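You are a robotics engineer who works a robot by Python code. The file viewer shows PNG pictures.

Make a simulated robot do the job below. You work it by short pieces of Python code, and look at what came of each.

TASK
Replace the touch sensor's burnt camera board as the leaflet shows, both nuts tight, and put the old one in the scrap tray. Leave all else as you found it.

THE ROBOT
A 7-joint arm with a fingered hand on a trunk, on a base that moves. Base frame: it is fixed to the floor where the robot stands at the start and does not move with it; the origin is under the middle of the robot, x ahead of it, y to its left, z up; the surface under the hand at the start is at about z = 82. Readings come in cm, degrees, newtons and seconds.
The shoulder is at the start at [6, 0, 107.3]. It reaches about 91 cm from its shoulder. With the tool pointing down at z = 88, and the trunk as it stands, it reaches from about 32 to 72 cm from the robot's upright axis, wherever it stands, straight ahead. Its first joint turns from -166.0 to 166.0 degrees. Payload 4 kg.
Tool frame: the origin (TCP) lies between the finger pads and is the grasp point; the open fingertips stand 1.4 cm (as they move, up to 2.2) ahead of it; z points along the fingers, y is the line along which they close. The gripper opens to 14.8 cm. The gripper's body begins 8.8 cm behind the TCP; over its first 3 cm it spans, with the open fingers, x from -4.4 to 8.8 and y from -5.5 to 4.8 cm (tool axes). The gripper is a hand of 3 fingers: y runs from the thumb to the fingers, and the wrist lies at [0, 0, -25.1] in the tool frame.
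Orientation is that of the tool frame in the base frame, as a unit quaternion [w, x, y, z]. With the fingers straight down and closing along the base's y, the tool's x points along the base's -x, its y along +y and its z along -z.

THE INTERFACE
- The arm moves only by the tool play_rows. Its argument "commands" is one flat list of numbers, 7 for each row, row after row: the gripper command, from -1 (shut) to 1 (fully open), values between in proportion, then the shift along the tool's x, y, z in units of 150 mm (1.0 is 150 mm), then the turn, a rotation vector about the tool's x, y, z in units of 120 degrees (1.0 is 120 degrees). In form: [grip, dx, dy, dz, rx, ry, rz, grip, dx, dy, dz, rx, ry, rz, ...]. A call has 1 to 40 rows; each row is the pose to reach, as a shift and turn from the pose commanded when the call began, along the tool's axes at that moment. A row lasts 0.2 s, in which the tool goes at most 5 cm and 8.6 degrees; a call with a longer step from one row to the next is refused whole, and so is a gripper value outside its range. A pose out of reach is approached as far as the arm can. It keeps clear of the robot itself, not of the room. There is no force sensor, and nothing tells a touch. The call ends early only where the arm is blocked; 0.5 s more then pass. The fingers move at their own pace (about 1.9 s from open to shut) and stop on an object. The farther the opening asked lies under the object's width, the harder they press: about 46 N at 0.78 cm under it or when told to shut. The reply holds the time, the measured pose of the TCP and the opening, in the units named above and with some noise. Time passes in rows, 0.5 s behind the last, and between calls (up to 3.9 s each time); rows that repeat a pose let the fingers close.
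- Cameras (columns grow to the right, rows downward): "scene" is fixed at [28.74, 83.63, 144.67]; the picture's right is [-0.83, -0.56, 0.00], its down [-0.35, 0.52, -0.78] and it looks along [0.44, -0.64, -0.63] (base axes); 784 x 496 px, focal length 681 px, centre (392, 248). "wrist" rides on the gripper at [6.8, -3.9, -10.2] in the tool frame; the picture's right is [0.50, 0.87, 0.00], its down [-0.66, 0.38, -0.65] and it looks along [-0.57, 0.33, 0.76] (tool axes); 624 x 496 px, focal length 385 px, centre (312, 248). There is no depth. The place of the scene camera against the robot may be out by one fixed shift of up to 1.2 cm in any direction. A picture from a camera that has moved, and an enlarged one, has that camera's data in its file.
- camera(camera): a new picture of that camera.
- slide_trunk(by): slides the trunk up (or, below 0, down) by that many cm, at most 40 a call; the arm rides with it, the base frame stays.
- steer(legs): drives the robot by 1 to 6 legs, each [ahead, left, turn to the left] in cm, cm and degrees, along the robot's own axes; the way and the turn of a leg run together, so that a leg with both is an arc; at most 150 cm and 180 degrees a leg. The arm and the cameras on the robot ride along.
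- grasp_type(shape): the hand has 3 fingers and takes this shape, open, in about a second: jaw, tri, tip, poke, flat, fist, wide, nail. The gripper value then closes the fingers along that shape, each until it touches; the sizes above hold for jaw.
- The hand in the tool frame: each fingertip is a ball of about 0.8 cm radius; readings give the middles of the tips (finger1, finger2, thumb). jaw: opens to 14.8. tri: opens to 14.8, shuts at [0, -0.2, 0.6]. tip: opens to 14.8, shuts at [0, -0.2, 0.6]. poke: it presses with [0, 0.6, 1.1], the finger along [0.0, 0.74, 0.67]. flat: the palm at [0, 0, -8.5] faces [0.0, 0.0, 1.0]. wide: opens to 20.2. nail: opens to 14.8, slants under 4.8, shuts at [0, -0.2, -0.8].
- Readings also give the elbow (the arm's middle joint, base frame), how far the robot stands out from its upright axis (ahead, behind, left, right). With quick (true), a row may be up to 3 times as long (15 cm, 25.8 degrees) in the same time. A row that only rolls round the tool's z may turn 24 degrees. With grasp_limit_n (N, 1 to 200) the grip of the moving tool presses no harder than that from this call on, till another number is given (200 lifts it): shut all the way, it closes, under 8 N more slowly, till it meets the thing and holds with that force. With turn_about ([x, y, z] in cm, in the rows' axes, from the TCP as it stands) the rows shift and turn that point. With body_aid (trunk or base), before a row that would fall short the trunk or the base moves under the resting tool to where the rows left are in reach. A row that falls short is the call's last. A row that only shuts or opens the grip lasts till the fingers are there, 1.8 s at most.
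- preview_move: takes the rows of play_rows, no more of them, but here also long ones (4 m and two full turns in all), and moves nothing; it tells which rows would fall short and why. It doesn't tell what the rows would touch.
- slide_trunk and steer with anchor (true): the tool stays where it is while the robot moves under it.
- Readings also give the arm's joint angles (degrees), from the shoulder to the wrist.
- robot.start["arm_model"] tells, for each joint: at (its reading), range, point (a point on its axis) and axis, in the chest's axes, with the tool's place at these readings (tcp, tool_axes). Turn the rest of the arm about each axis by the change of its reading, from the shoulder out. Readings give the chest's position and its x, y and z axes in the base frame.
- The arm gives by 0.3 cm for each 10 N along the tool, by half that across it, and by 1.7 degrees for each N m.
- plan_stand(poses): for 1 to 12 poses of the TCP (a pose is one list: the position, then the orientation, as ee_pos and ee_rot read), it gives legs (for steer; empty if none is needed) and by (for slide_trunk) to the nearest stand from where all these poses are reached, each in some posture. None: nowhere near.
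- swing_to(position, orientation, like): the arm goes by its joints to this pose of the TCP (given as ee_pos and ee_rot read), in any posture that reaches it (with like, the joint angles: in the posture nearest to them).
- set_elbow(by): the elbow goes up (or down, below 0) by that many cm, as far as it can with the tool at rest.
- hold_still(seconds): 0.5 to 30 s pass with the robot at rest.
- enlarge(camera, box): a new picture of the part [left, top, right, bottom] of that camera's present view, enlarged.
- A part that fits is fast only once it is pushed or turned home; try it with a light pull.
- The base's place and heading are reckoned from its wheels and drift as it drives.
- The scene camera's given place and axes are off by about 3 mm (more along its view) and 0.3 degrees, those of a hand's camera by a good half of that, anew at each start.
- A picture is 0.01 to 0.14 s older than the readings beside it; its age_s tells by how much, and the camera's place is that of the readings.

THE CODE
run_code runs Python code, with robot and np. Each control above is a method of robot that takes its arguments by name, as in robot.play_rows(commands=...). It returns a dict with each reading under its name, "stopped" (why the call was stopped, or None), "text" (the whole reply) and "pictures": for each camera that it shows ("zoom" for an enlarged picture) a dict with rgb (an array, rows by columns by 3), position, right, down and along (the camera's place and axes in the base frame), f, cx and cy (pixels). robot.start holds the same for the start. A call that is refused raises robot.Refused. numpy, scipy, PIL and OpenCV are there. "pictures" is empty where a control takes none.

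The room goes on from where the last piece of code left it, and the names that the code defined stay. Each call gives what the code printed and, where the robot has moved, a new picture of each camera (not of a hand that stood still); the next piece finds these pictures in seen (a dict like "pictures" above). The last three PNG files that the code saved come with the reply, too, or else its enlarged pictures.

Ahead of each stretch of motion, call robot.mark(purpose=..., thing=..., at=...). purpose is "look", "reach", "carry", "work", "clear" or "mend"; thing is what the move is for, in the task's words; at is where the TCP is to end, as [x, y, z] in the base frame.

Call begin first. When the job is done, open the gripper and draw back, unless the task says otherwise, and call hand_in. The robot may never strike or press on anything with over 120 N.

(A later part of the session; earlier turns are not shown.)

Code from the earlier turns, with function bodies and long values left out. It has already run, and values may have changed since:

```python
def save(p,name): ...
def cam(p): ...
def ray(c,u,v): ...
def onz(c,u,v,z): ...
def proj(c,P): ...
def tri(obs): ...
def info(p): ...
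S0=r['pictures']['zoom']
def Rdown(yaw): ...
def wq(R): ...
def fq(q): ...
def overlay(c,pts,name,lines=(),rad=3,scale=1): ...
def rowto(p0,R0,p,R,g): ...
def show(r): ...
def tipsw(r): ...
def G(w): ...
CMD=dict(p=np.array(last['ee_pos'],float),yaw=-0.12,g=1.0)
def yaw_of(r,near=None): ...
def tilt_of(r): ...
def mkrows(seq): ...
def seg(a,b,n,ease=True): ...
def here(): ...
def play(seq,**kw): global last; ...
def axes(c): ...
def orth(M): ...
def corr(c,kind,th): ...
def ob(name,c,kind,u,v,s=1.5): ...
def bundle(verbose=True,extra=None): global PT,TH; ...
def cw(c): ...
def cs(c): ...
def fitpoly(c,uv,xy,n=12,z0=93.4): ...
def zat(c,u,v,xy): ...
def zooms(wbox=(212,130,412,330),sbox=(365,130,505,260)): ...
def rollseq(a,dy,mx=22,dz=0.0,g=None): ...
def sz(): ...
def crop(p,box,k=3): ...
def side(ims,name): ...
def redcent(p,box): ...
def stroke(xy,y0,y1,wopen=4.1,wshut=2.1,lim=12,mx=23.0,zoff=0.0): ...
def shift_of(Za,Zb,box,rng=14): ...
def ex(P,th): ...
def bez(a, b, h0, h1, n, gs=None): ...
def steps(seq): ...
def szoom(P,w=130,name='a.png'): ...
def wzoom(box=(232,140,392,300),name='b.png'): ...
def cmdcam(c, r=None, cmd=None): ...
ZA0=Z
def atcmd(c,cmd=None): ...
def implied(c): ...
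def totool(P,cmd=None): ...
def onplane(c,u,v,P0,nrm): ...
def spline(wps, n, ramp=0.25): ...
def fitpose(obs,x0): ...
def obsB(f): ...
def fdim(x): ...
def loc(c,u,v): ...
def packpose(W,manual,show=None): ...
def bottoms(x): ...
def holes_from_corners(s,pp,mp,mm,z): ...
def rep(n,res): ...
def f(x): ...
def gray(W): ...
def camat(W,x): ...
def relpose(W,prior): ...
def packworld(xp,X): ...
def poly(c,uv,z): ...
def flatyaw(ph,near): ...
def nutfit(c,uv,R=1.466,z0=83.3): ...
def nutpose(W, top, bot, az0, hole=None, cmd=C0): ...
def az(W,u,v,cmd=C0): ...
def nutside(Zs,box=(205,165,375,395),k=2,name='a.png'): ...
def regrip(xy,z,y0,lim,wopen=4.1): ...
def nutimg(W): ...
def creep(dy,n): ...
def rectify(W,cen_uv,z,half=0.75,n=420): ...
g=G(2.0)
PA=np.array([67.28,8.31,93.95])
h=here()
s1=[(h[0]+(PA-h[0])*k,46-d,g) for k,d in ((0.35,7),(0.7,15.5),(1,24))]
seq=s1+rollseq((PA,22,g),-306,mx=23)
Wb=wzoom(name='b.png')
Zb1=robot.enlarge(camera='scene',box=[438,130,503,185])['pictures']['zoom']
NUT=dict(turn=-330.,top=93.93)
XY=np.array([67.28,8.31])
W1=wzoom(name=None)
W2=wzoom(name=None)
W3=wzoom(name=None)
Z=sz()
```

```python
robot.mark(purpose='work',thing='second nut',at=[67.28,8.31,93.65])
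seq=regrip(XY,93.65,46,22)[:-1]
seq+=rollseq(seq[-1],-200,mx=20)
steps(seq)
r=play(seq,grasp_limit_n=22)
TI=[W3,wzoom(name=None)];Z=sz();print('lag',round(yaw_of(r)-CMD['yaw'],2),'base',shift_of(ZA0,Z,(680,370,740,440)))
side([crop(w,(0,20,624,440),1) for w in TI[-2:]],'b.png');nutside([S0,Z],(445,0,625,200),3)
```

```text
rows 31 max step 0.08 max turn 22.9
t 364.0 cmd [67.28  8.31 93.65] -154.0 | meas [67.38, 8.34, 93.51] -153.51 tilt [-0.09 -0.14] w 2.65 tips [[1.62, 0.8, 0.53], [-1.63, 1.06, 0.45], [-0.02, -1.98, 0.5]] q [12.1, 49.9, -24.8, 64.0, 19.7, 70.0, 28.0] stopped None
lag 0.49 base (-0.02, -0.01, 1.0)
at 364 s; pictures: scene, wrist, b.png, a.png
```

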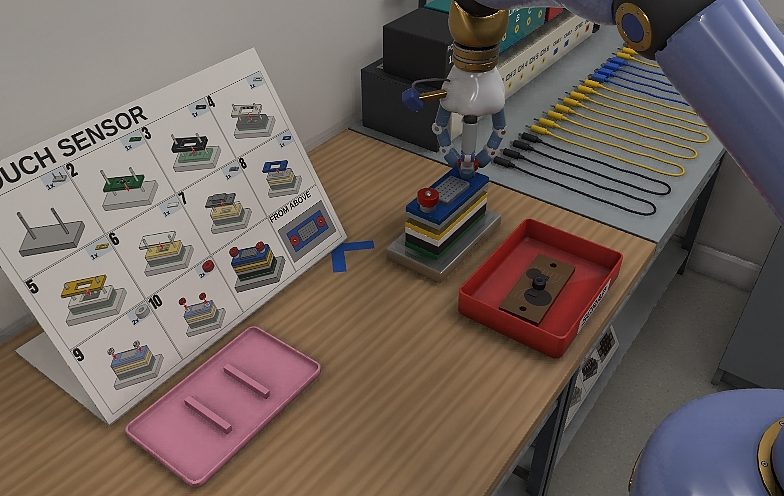

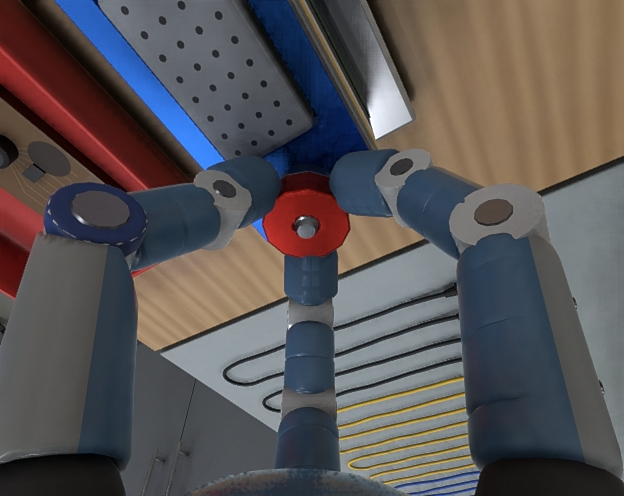

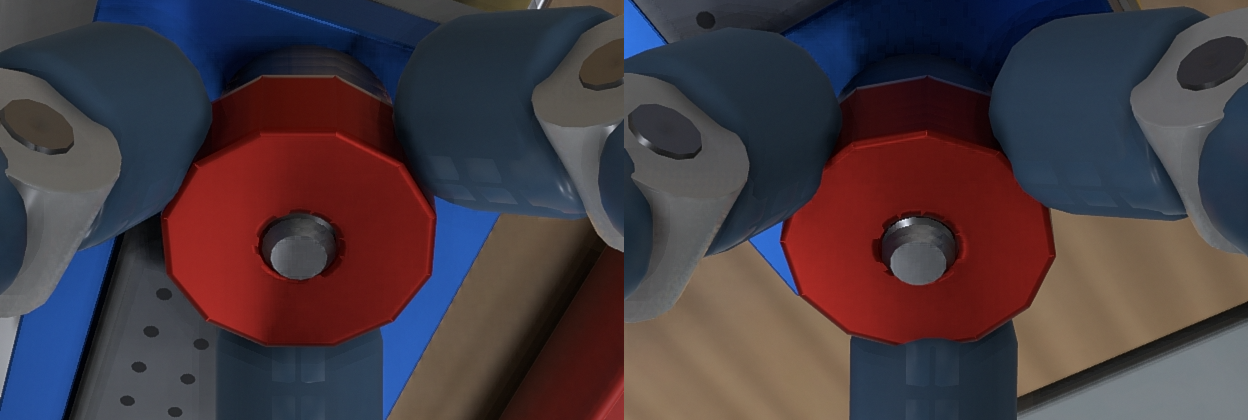

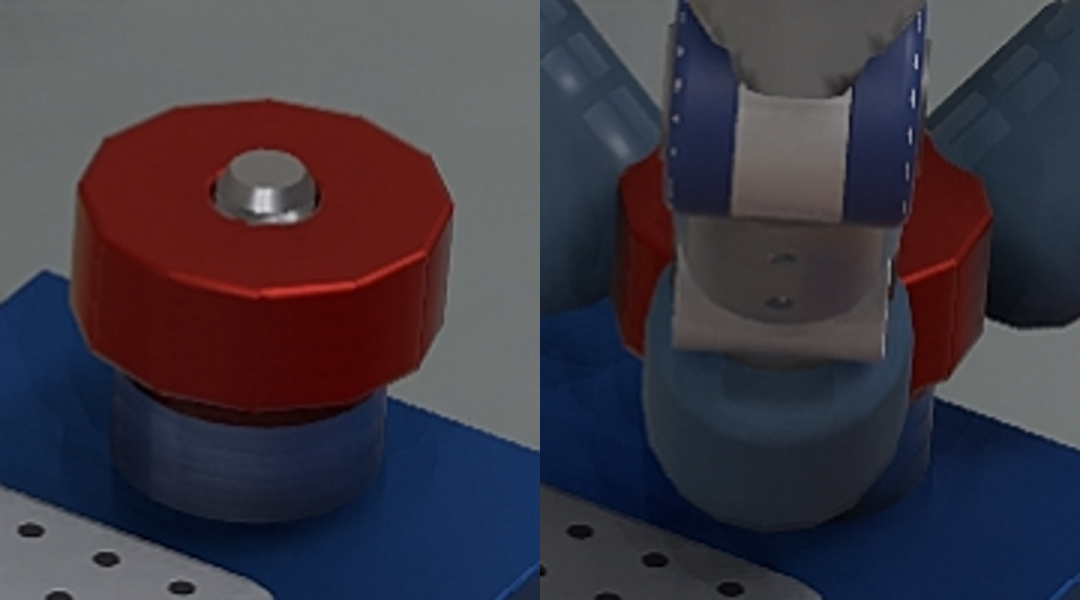

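```python
Z1=Z
Z=creep(-40,5)
side([crop(w,(0,20,624,440),1) for w in TI[-2:]],'b.png');nutside([Z1,Z],(445,0,625,200),3)
```

```text
t 365.4 cmd [67.28  8.31 93.65] -194.0 | meas [67.5, 8.43, 93.6] -193.67 tilt [-0.07  0.35] w 2.6 tips [[1.58, 0.94, 0.46], [-1.67, 1.19, 0.46], [0.01, -1.79, 0.46]] q [9.0, 51.5, -32.0, 63.5, 26.1, 71.8, 64.6] stopped None
lag 0.33 base (-0.02, -0.02, 1.0)
at 365 s; pictures: scene, wrist, b.png, a.png
```

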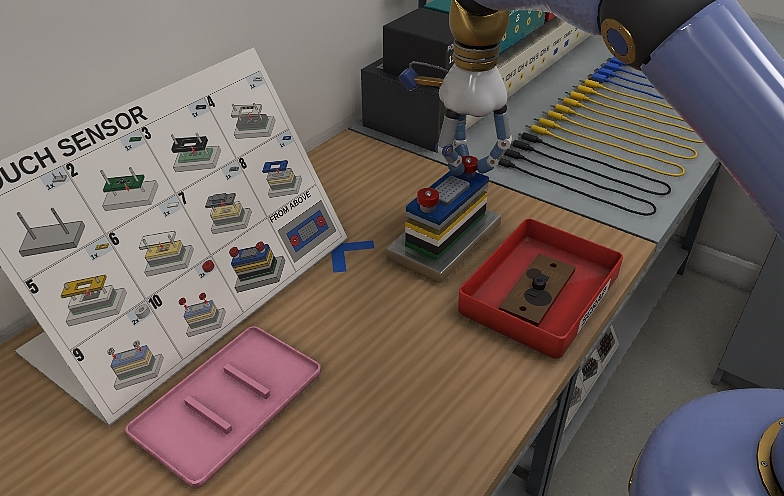

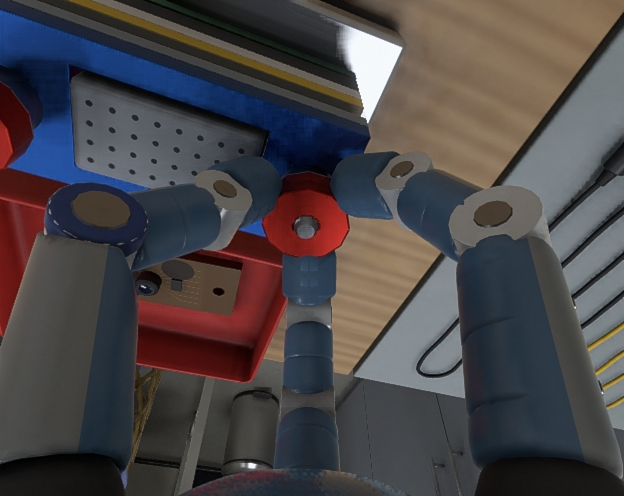

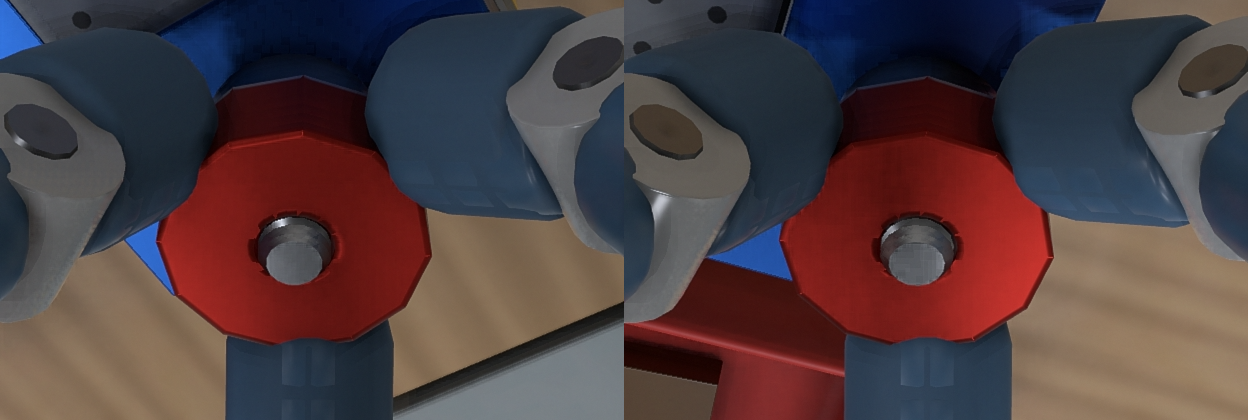

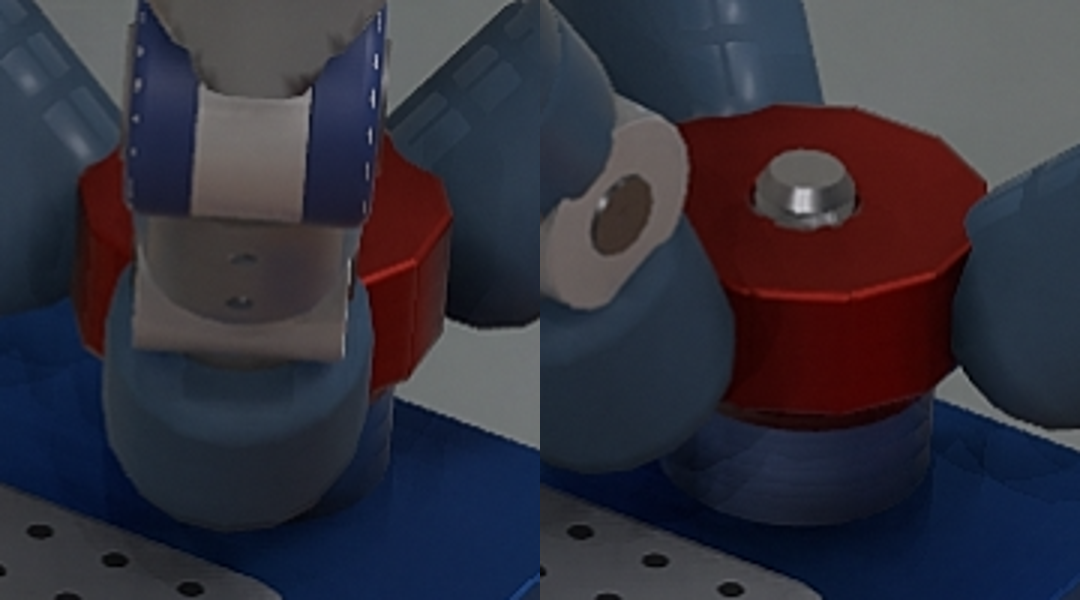

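```python
Z1=Z
Z=creep(-75,8)
side([crop(w,(0,20,624,440),1) for w in TI[-2:]],'b.png');nutside([Z1,Z],(445,0,625,200),3)
```

```text
t 367.4 cmd [67.28  8.31 93.65] -269.0 | meas [67.21, 8.58, 93.72] -268.54 tilt [0. 0.] w 2.42 tips [[-0.61, 1.59, -0.43], [-1.38, 0.97, 0.42], [0.03, -1.92, 0.55]] q [2.9, 54.7, -45.1, 64.3, 37.0, 74.6, 134.3] stopped None
lag 0.46 base (0.01, 0.02, 1.0)
at 367 s; pictures: scene, wrist, b.png, a.png
```

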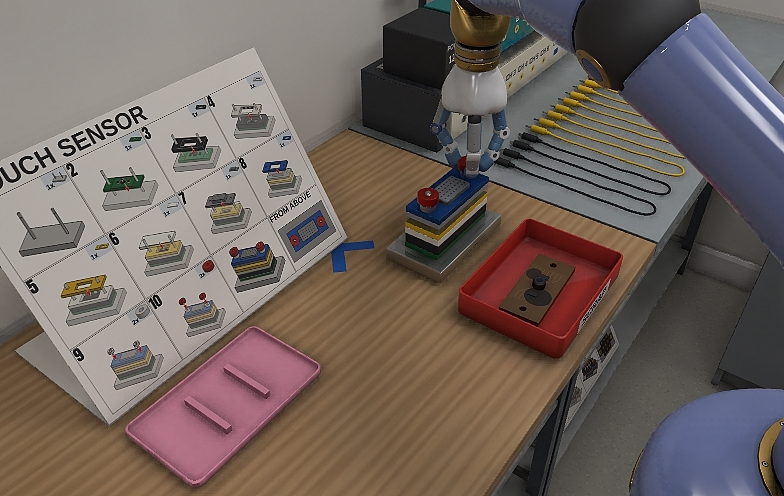

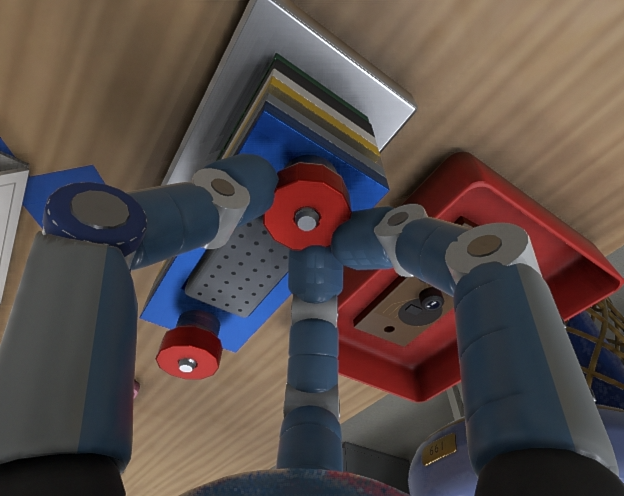

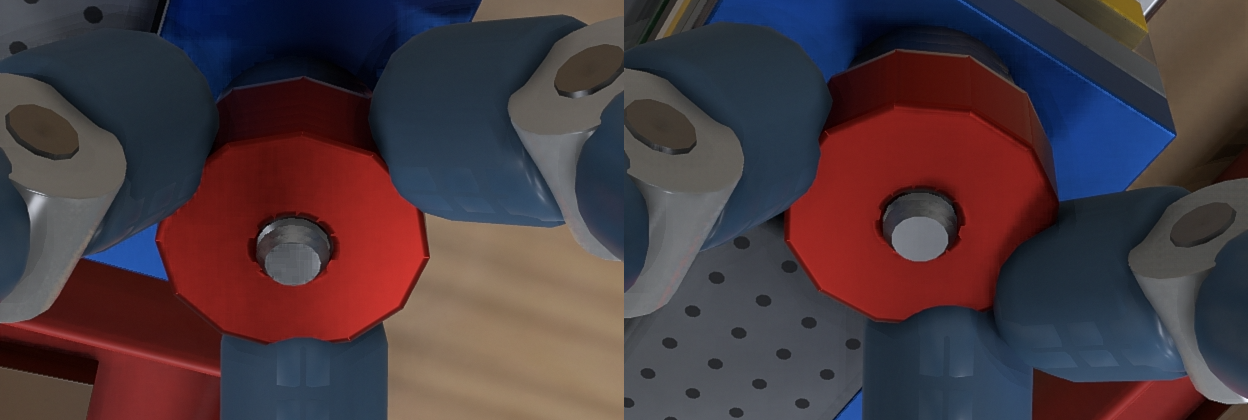

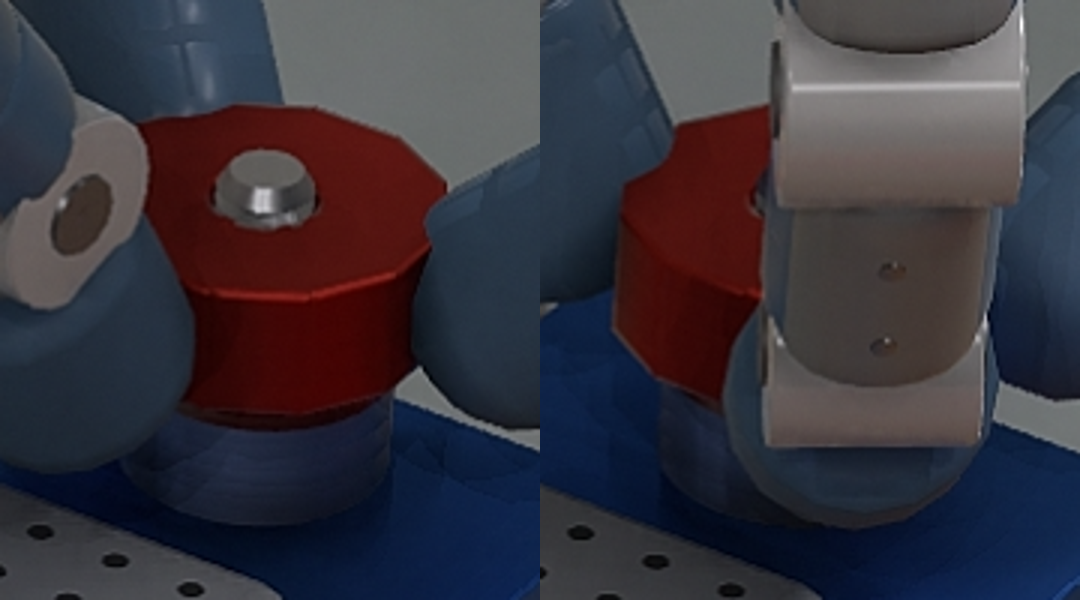

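```python
def phase(W,pts,hole,cmd=None,z=93.48):
    c=cw(atcmd(W) if cmd is None else atcmd(W,cmd))
    H=onz(c,*hole,z);out=[]
    for u,v in pts:
        P=onz(c,u,v,z)-H;out.append((round(np.degrees(np.arctan2(P[1],P[0]))%30,1),round(np.hypot(P[0],P[1]),2)))
    return H,out
print(phase(TI[-1],[(268,122),(346,132),(404,169),(203,150),(165,198),(163,255),(195,307),(254,340)],(297,236)))
print('prev',phase(TI[-2],[(303,152),(377,173),(227,165),(158,260),(428,278),(403,327),(174,314),(222,350),(350,359)],(293,259),cmd=dict(p=CMD['p'],yaw=-194.)))
print('W3',phase(W3,[(262,153),(338,153),(403,183),(435,235),(431,293),(395,340),(335,364),(268,364),(207,340),(168,292),(165,236)],(299,259),cmd=dict(p=np.array([67.28,8.31,93.73]),yaw=-284.),z=93.58))
save(TI[-1],'b.png')
```

```text
(array([67.378,  8.188, 93.48 ]), [(np.float64(12.1), np.float64(1.42)), (np.float64(9.6), np.float64(1.37)), (np.float64(8.4), np.float64(1.39)), (np.float64(12.2), np.float64(1.42)), (np.float64(11.4), np.float64(1.45)), (np.float64(10.8), np.float64(1.47)), (np.float64(11.3), np.float64(1.51)), (np.float64(11.9), np.float64(1.56))])
prev (array([67.115,  8.333, 93.48 ]), [(np.float64(11.0), np.float64(1.36)), (np.float64(7.6), np.float64(1.41)), (np.float64(14.8), np.float64(1.37)), (np.float64(16.5), np.float64(1.47)), (np.float64(5.9), np.float64(1.5)), (np.float64(8.0), np.float64(1.57)), (np.float64(15.8), np.float64(1.56)), (np.float64(13.5), np.float64(1.56)), (np.float64(9.9), np.float64(1.59))])
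W3 (array([67.244,  8.443, 93.58 ]), [(np.float64(1.1), np.float64(1.39)), (np.float64(29.1), np.float64(1.4)), (np.float64(28.2), np.float64(1.46)), (np.float64(28.4), np.float64(1.49)), (np.float64(28.0), np.float64(1.53)), (np.float64(29.2), np.float64(1.59)), (np.float64(0.9), np.float64(1.59)), (np.float64(2.2), np.float64(1.58)), (np.float64(3.5), np.float64(1.57)), (np.float64(3.4), np.float64(1.52)), (np.float64(3.8), np.float64(1.46))])
at 367 s; pictures: b.png
```

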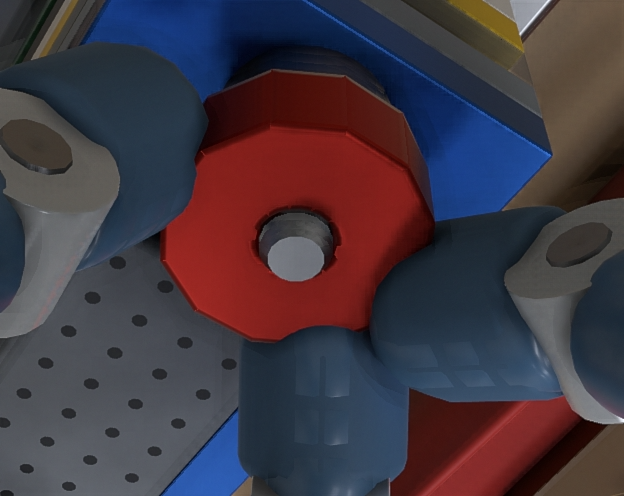

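```python
robot.mark(purpose='work',thing='second nut',at=[67.28,8.31,93.63])
seq=regrip(XY,93.63,-244,22)
seq+=seg(seq[-1],(seq[-1][0],-263,seq[-1][2]),4,False)
steps(seq)
Z1=Z
r=play(seq,grasp_limit_n=22)
TI.append(wzoom(name='b.png'));Z=sz();print('lag',round(yaw_of(r)-CMD['yaw'],2),'base',shift_of(ZA0,Z,(680,370,740,440)))
nutside([Z1,Z],(445,0,625,200),3)
```

```text
rows 10 max step 0.02 max turn 12.5
t 372.6 cmd [67.28  8.31 93.63] -263.0 | meas [67.26, 8.35, 93.61] -262.46 tilt [-0.01  0.16] w 2.85 tips [[1.83, 0.55, 0.44], [-1.51, 1.21, 0.42], [-0.05, -1.84, 0.35]] q [3.2, 54.9, -45.1, 63.8, 37.0, 74.7, 128.0] stopped None
lag 0.54 base (-0.01, 0.01, 1.0)
at 373 s; pictures: scene, wrist, b.png, a.png
```

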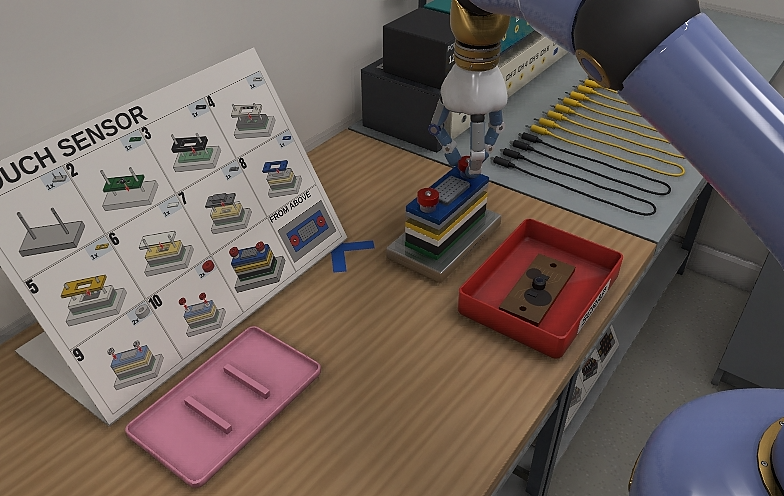

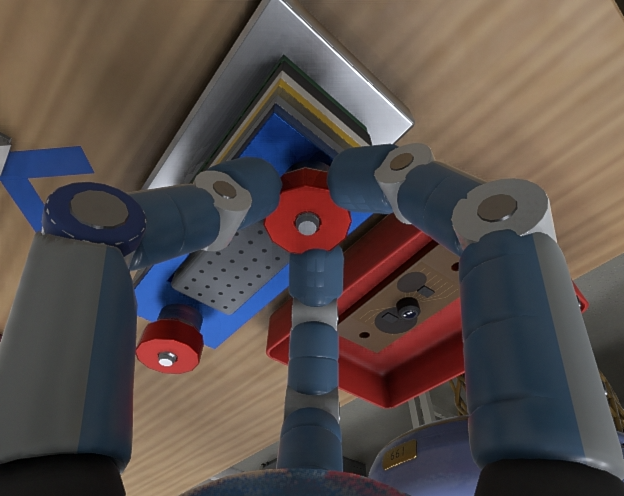

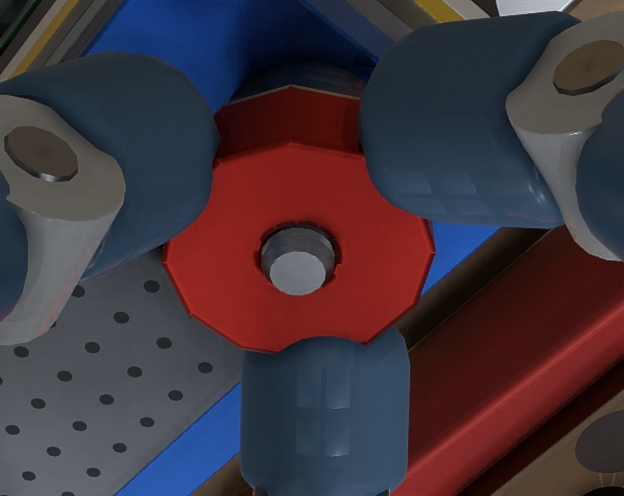

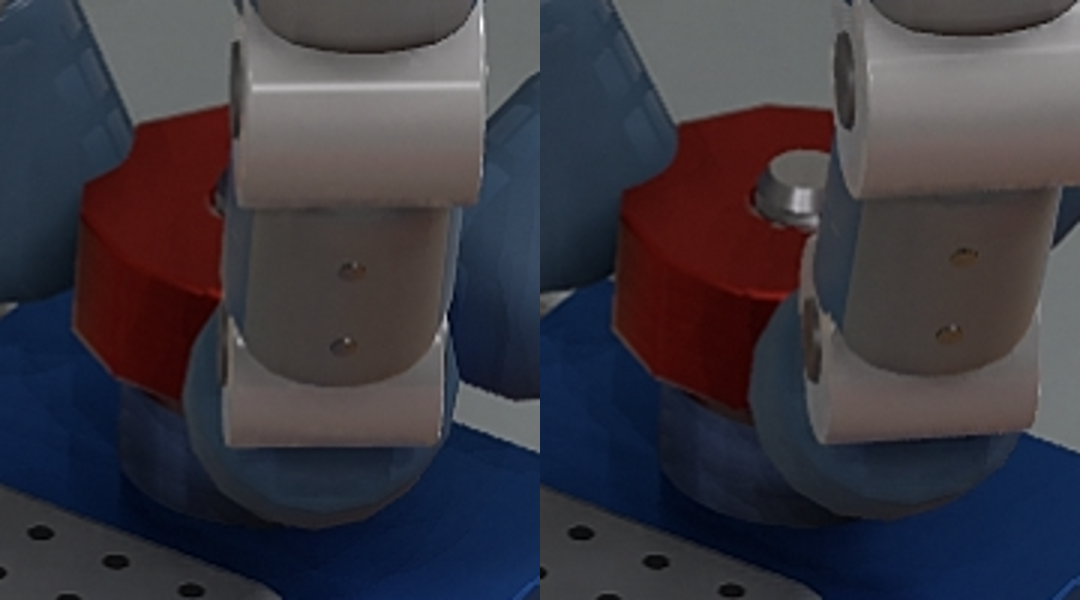

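```python
END=np.array([54.,14.,104.])
robot.mark(purpose='clear',thing='second nut',at=END.tolist())
h=here()
seq=[(h[0],h[1],G(4.6))]
seq+=spline([(h[0],h[1],G(4.6)),(h[0]+[0,0,4.],-260,G(4.8)),(h[0]+[-1,0.5,9.5],-250,G(9)),(END,-205,1.0)],13)
steps(seq)
for s in seq: print(s[0].round(1),round(s[1],1),round(s[2],2))
pv=robot.preview_move(commands=mkrows(seq));print(pv['text'])
if 'every row is in reach' in pv['text']:
    r=play(seq)
    Zf=sz();print('base',shift_of(ZA0,Zf,(680,370,740,440)),shift_of(S0,Zf,(680,370,740,440)))
    side([crop(S0,(130,0,760,496),1),crop(Zf,(130,0,760,496),1)],'a.png')
    side([crop(S0,(445,0,625,200),2),crop(Zf,(445,0,625,200),2),crop(S0,(205,195,375,395),2),crop(Zf,(205,195,375,395),2)],'b.png')
```

```text
rows 14 max step 2.01 max turn 7.0
[67.3  8.3 93.6] -263.0 -0.38
[67.3  8.3 94.1] -262.6 -0.37
[67.2  8.3 95.1] -261.6 -0.35
[67.   8.4 96.6] -259.4 -0.27
[66.3  8.7 98.5] -255.1 -0.13
[ 65.2   9.2 100.1] -249.5 0.04
[ 63.7   9.9 101.3] -243.0 0.21
[ 62.1  10.6 102.2] -236.1 0.38
[ 60.4  11.3 102.9] -229.1 0.54
[ 58.6  12.1 103.4] -222.1 0.68
[ 56.8  12.8 103.7] -215.2 0.81
[ 55.4  13.4 103.9] -210.1 0.91
[ 54.5  13.8 104. ] -206.7 0.97
[ 54.  14. 104.] -205.0 1.0
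every row is in reach
fingertips at the last pose, as now bent (base frame): [[55.4, 12.7, 103.6], [52.1, 13.6, 103.6], [54.7, 15.7, 103.6]]
t 377.2 cmd [ 54.  14. 104.] -205.0 | meas [53.93, 14.01, 104.16] -205.07 tilt [-0.07 -0.34] w 14.68 tips [[7.06, 4.15, 0.57], [-7.14, 4.09, 0.54], [0.01, -8.26, 0.53]] q [-7.8, 20.7, -42.3, 96.6, 14.6, 68.3, 77.1] stopped None
base (0.02, 0.01, 1.0) (0.56, 0.05, 0.97)
at 377 s; pictures: scene, wrist, a.png, b.png
```

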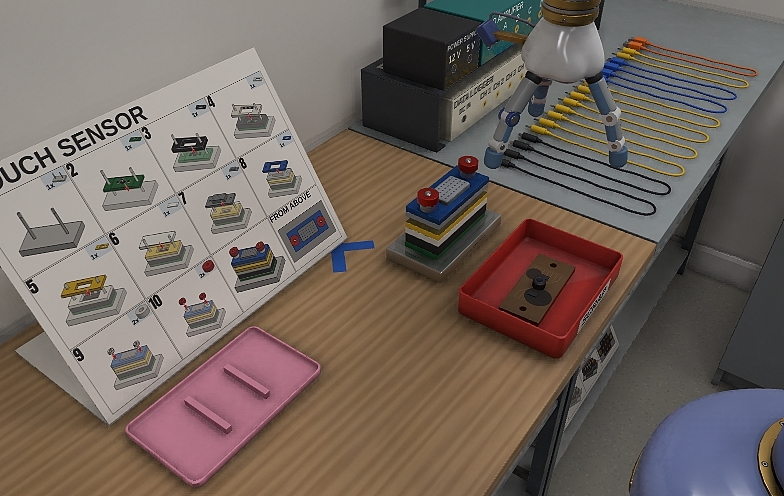

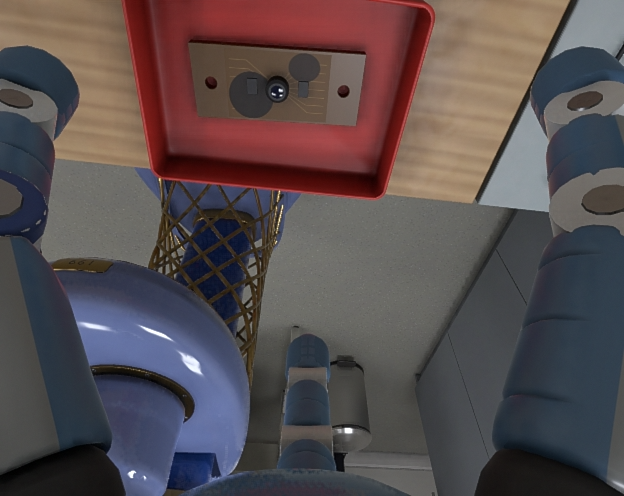

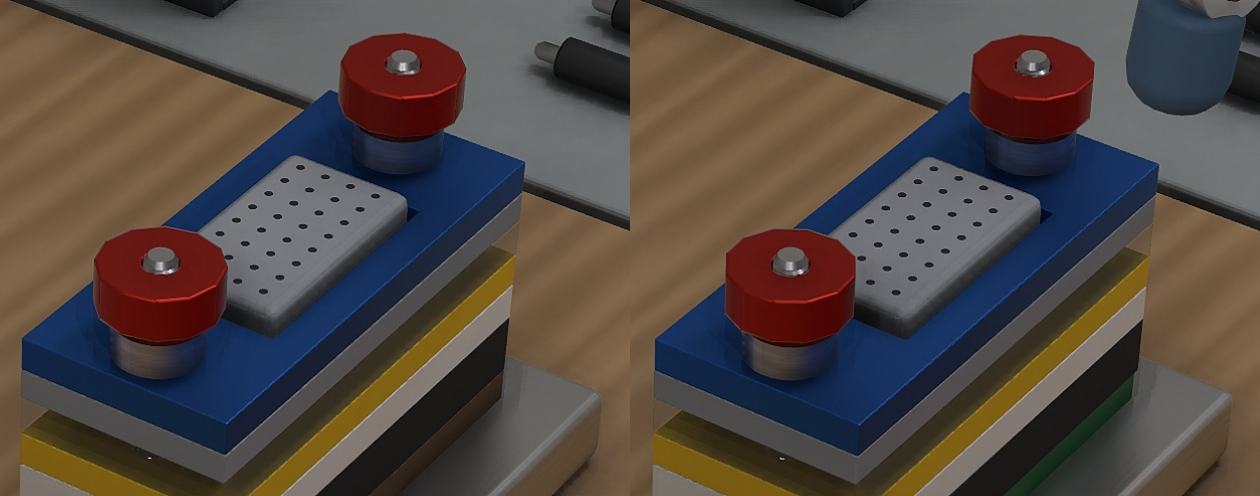

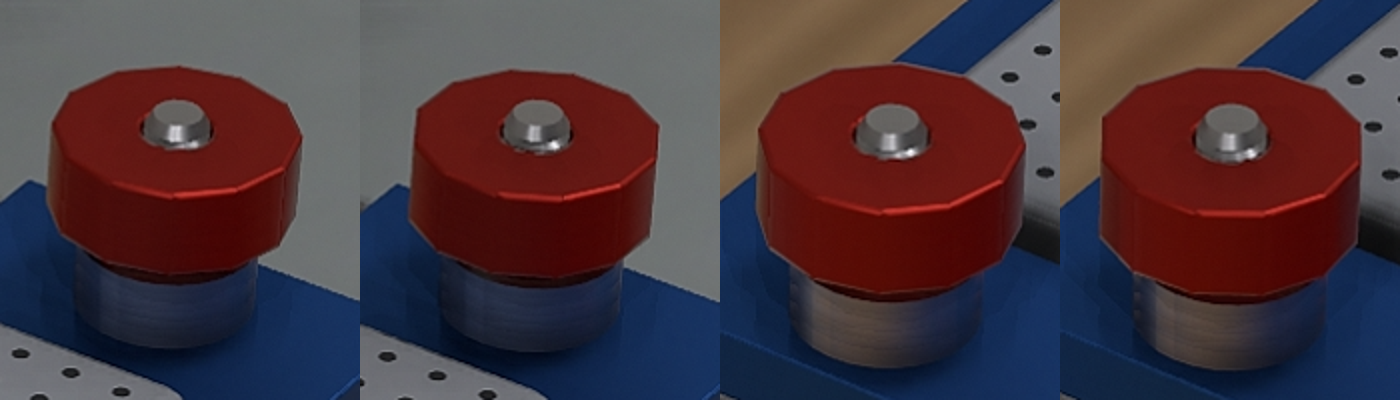

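```python
from PIL import Image
s=robot.camera(camera='scene')['pictures']['scene']
s0=robot.start['pictures']['scene']
Image.fromarray(np.vstack([s0['rgb'],s['rgb']])).save('a.png')
L=robot.enlarge(camera='scene',box=[0,50,360,420])['pictures']['zoom'];save(L,'b.png')
F=robot.enlarge(camera='scene',box=[375,145,635,365])['pictures']['zoom'];save(F,'c.png')
for nm,b in dict(pink=(125,325,325,490),leaflet=(20,70,330,380),scrap=(555,225,630,355),leads=(620,35,760,215)).items():
    print(nm,shift_of(s0,s,b))
```

```text
pink (-0.01, -0.01, 0.51)
leaflet (-0.0, 0.0, 0.96)
scrap (0.01, -0.0, 0.92)
leads (0.02, -0.0, 0.79)
at 377 s; pictures: a.png, b.png, c.png
```

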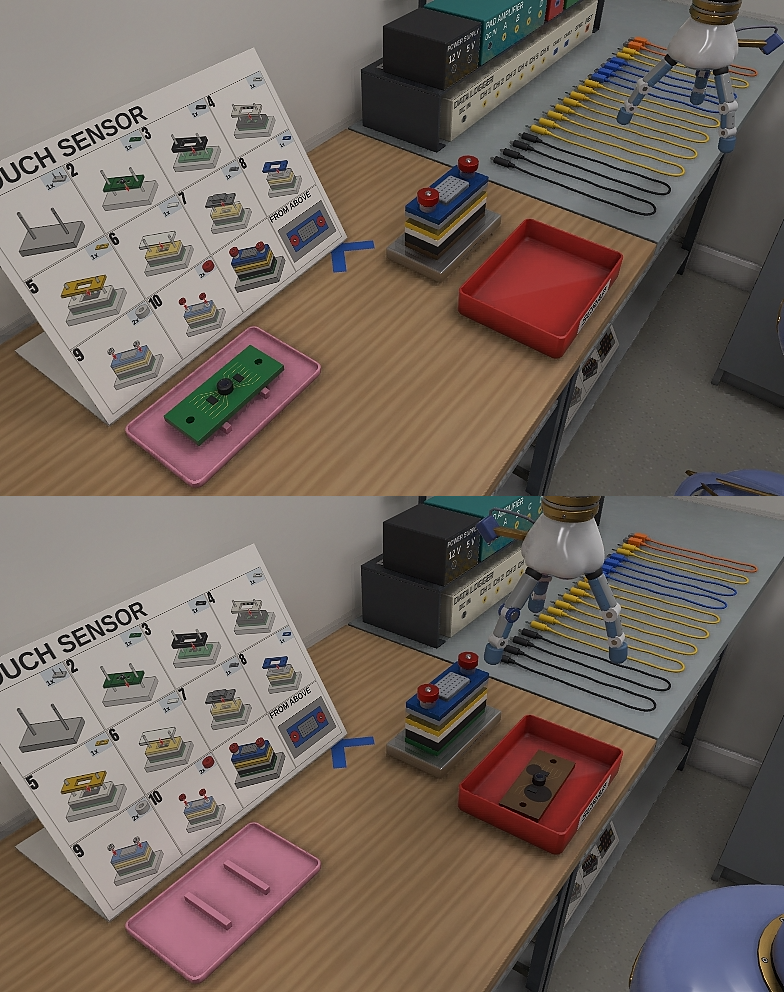

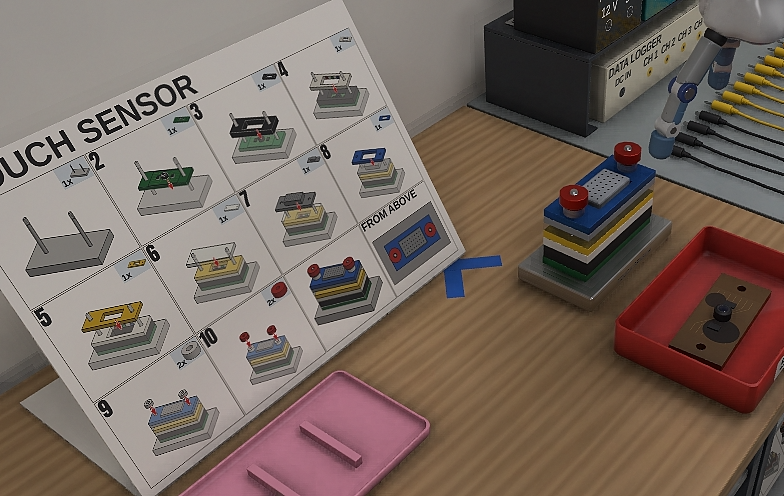

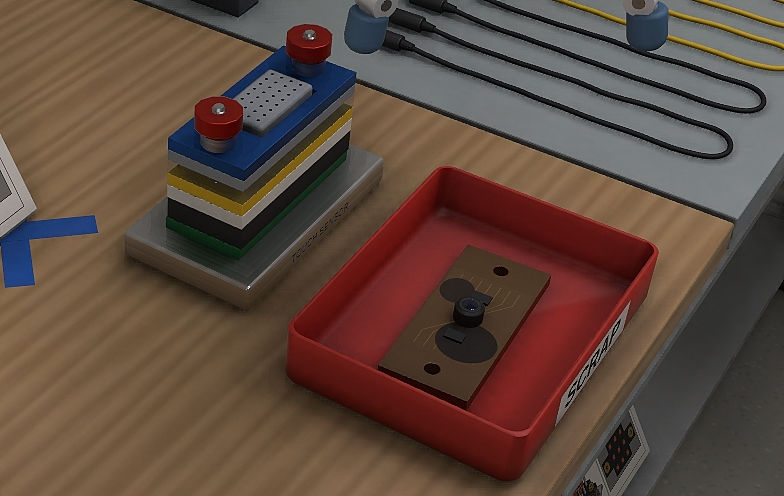

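Request:
hand_in()

```text
Handed in.
```

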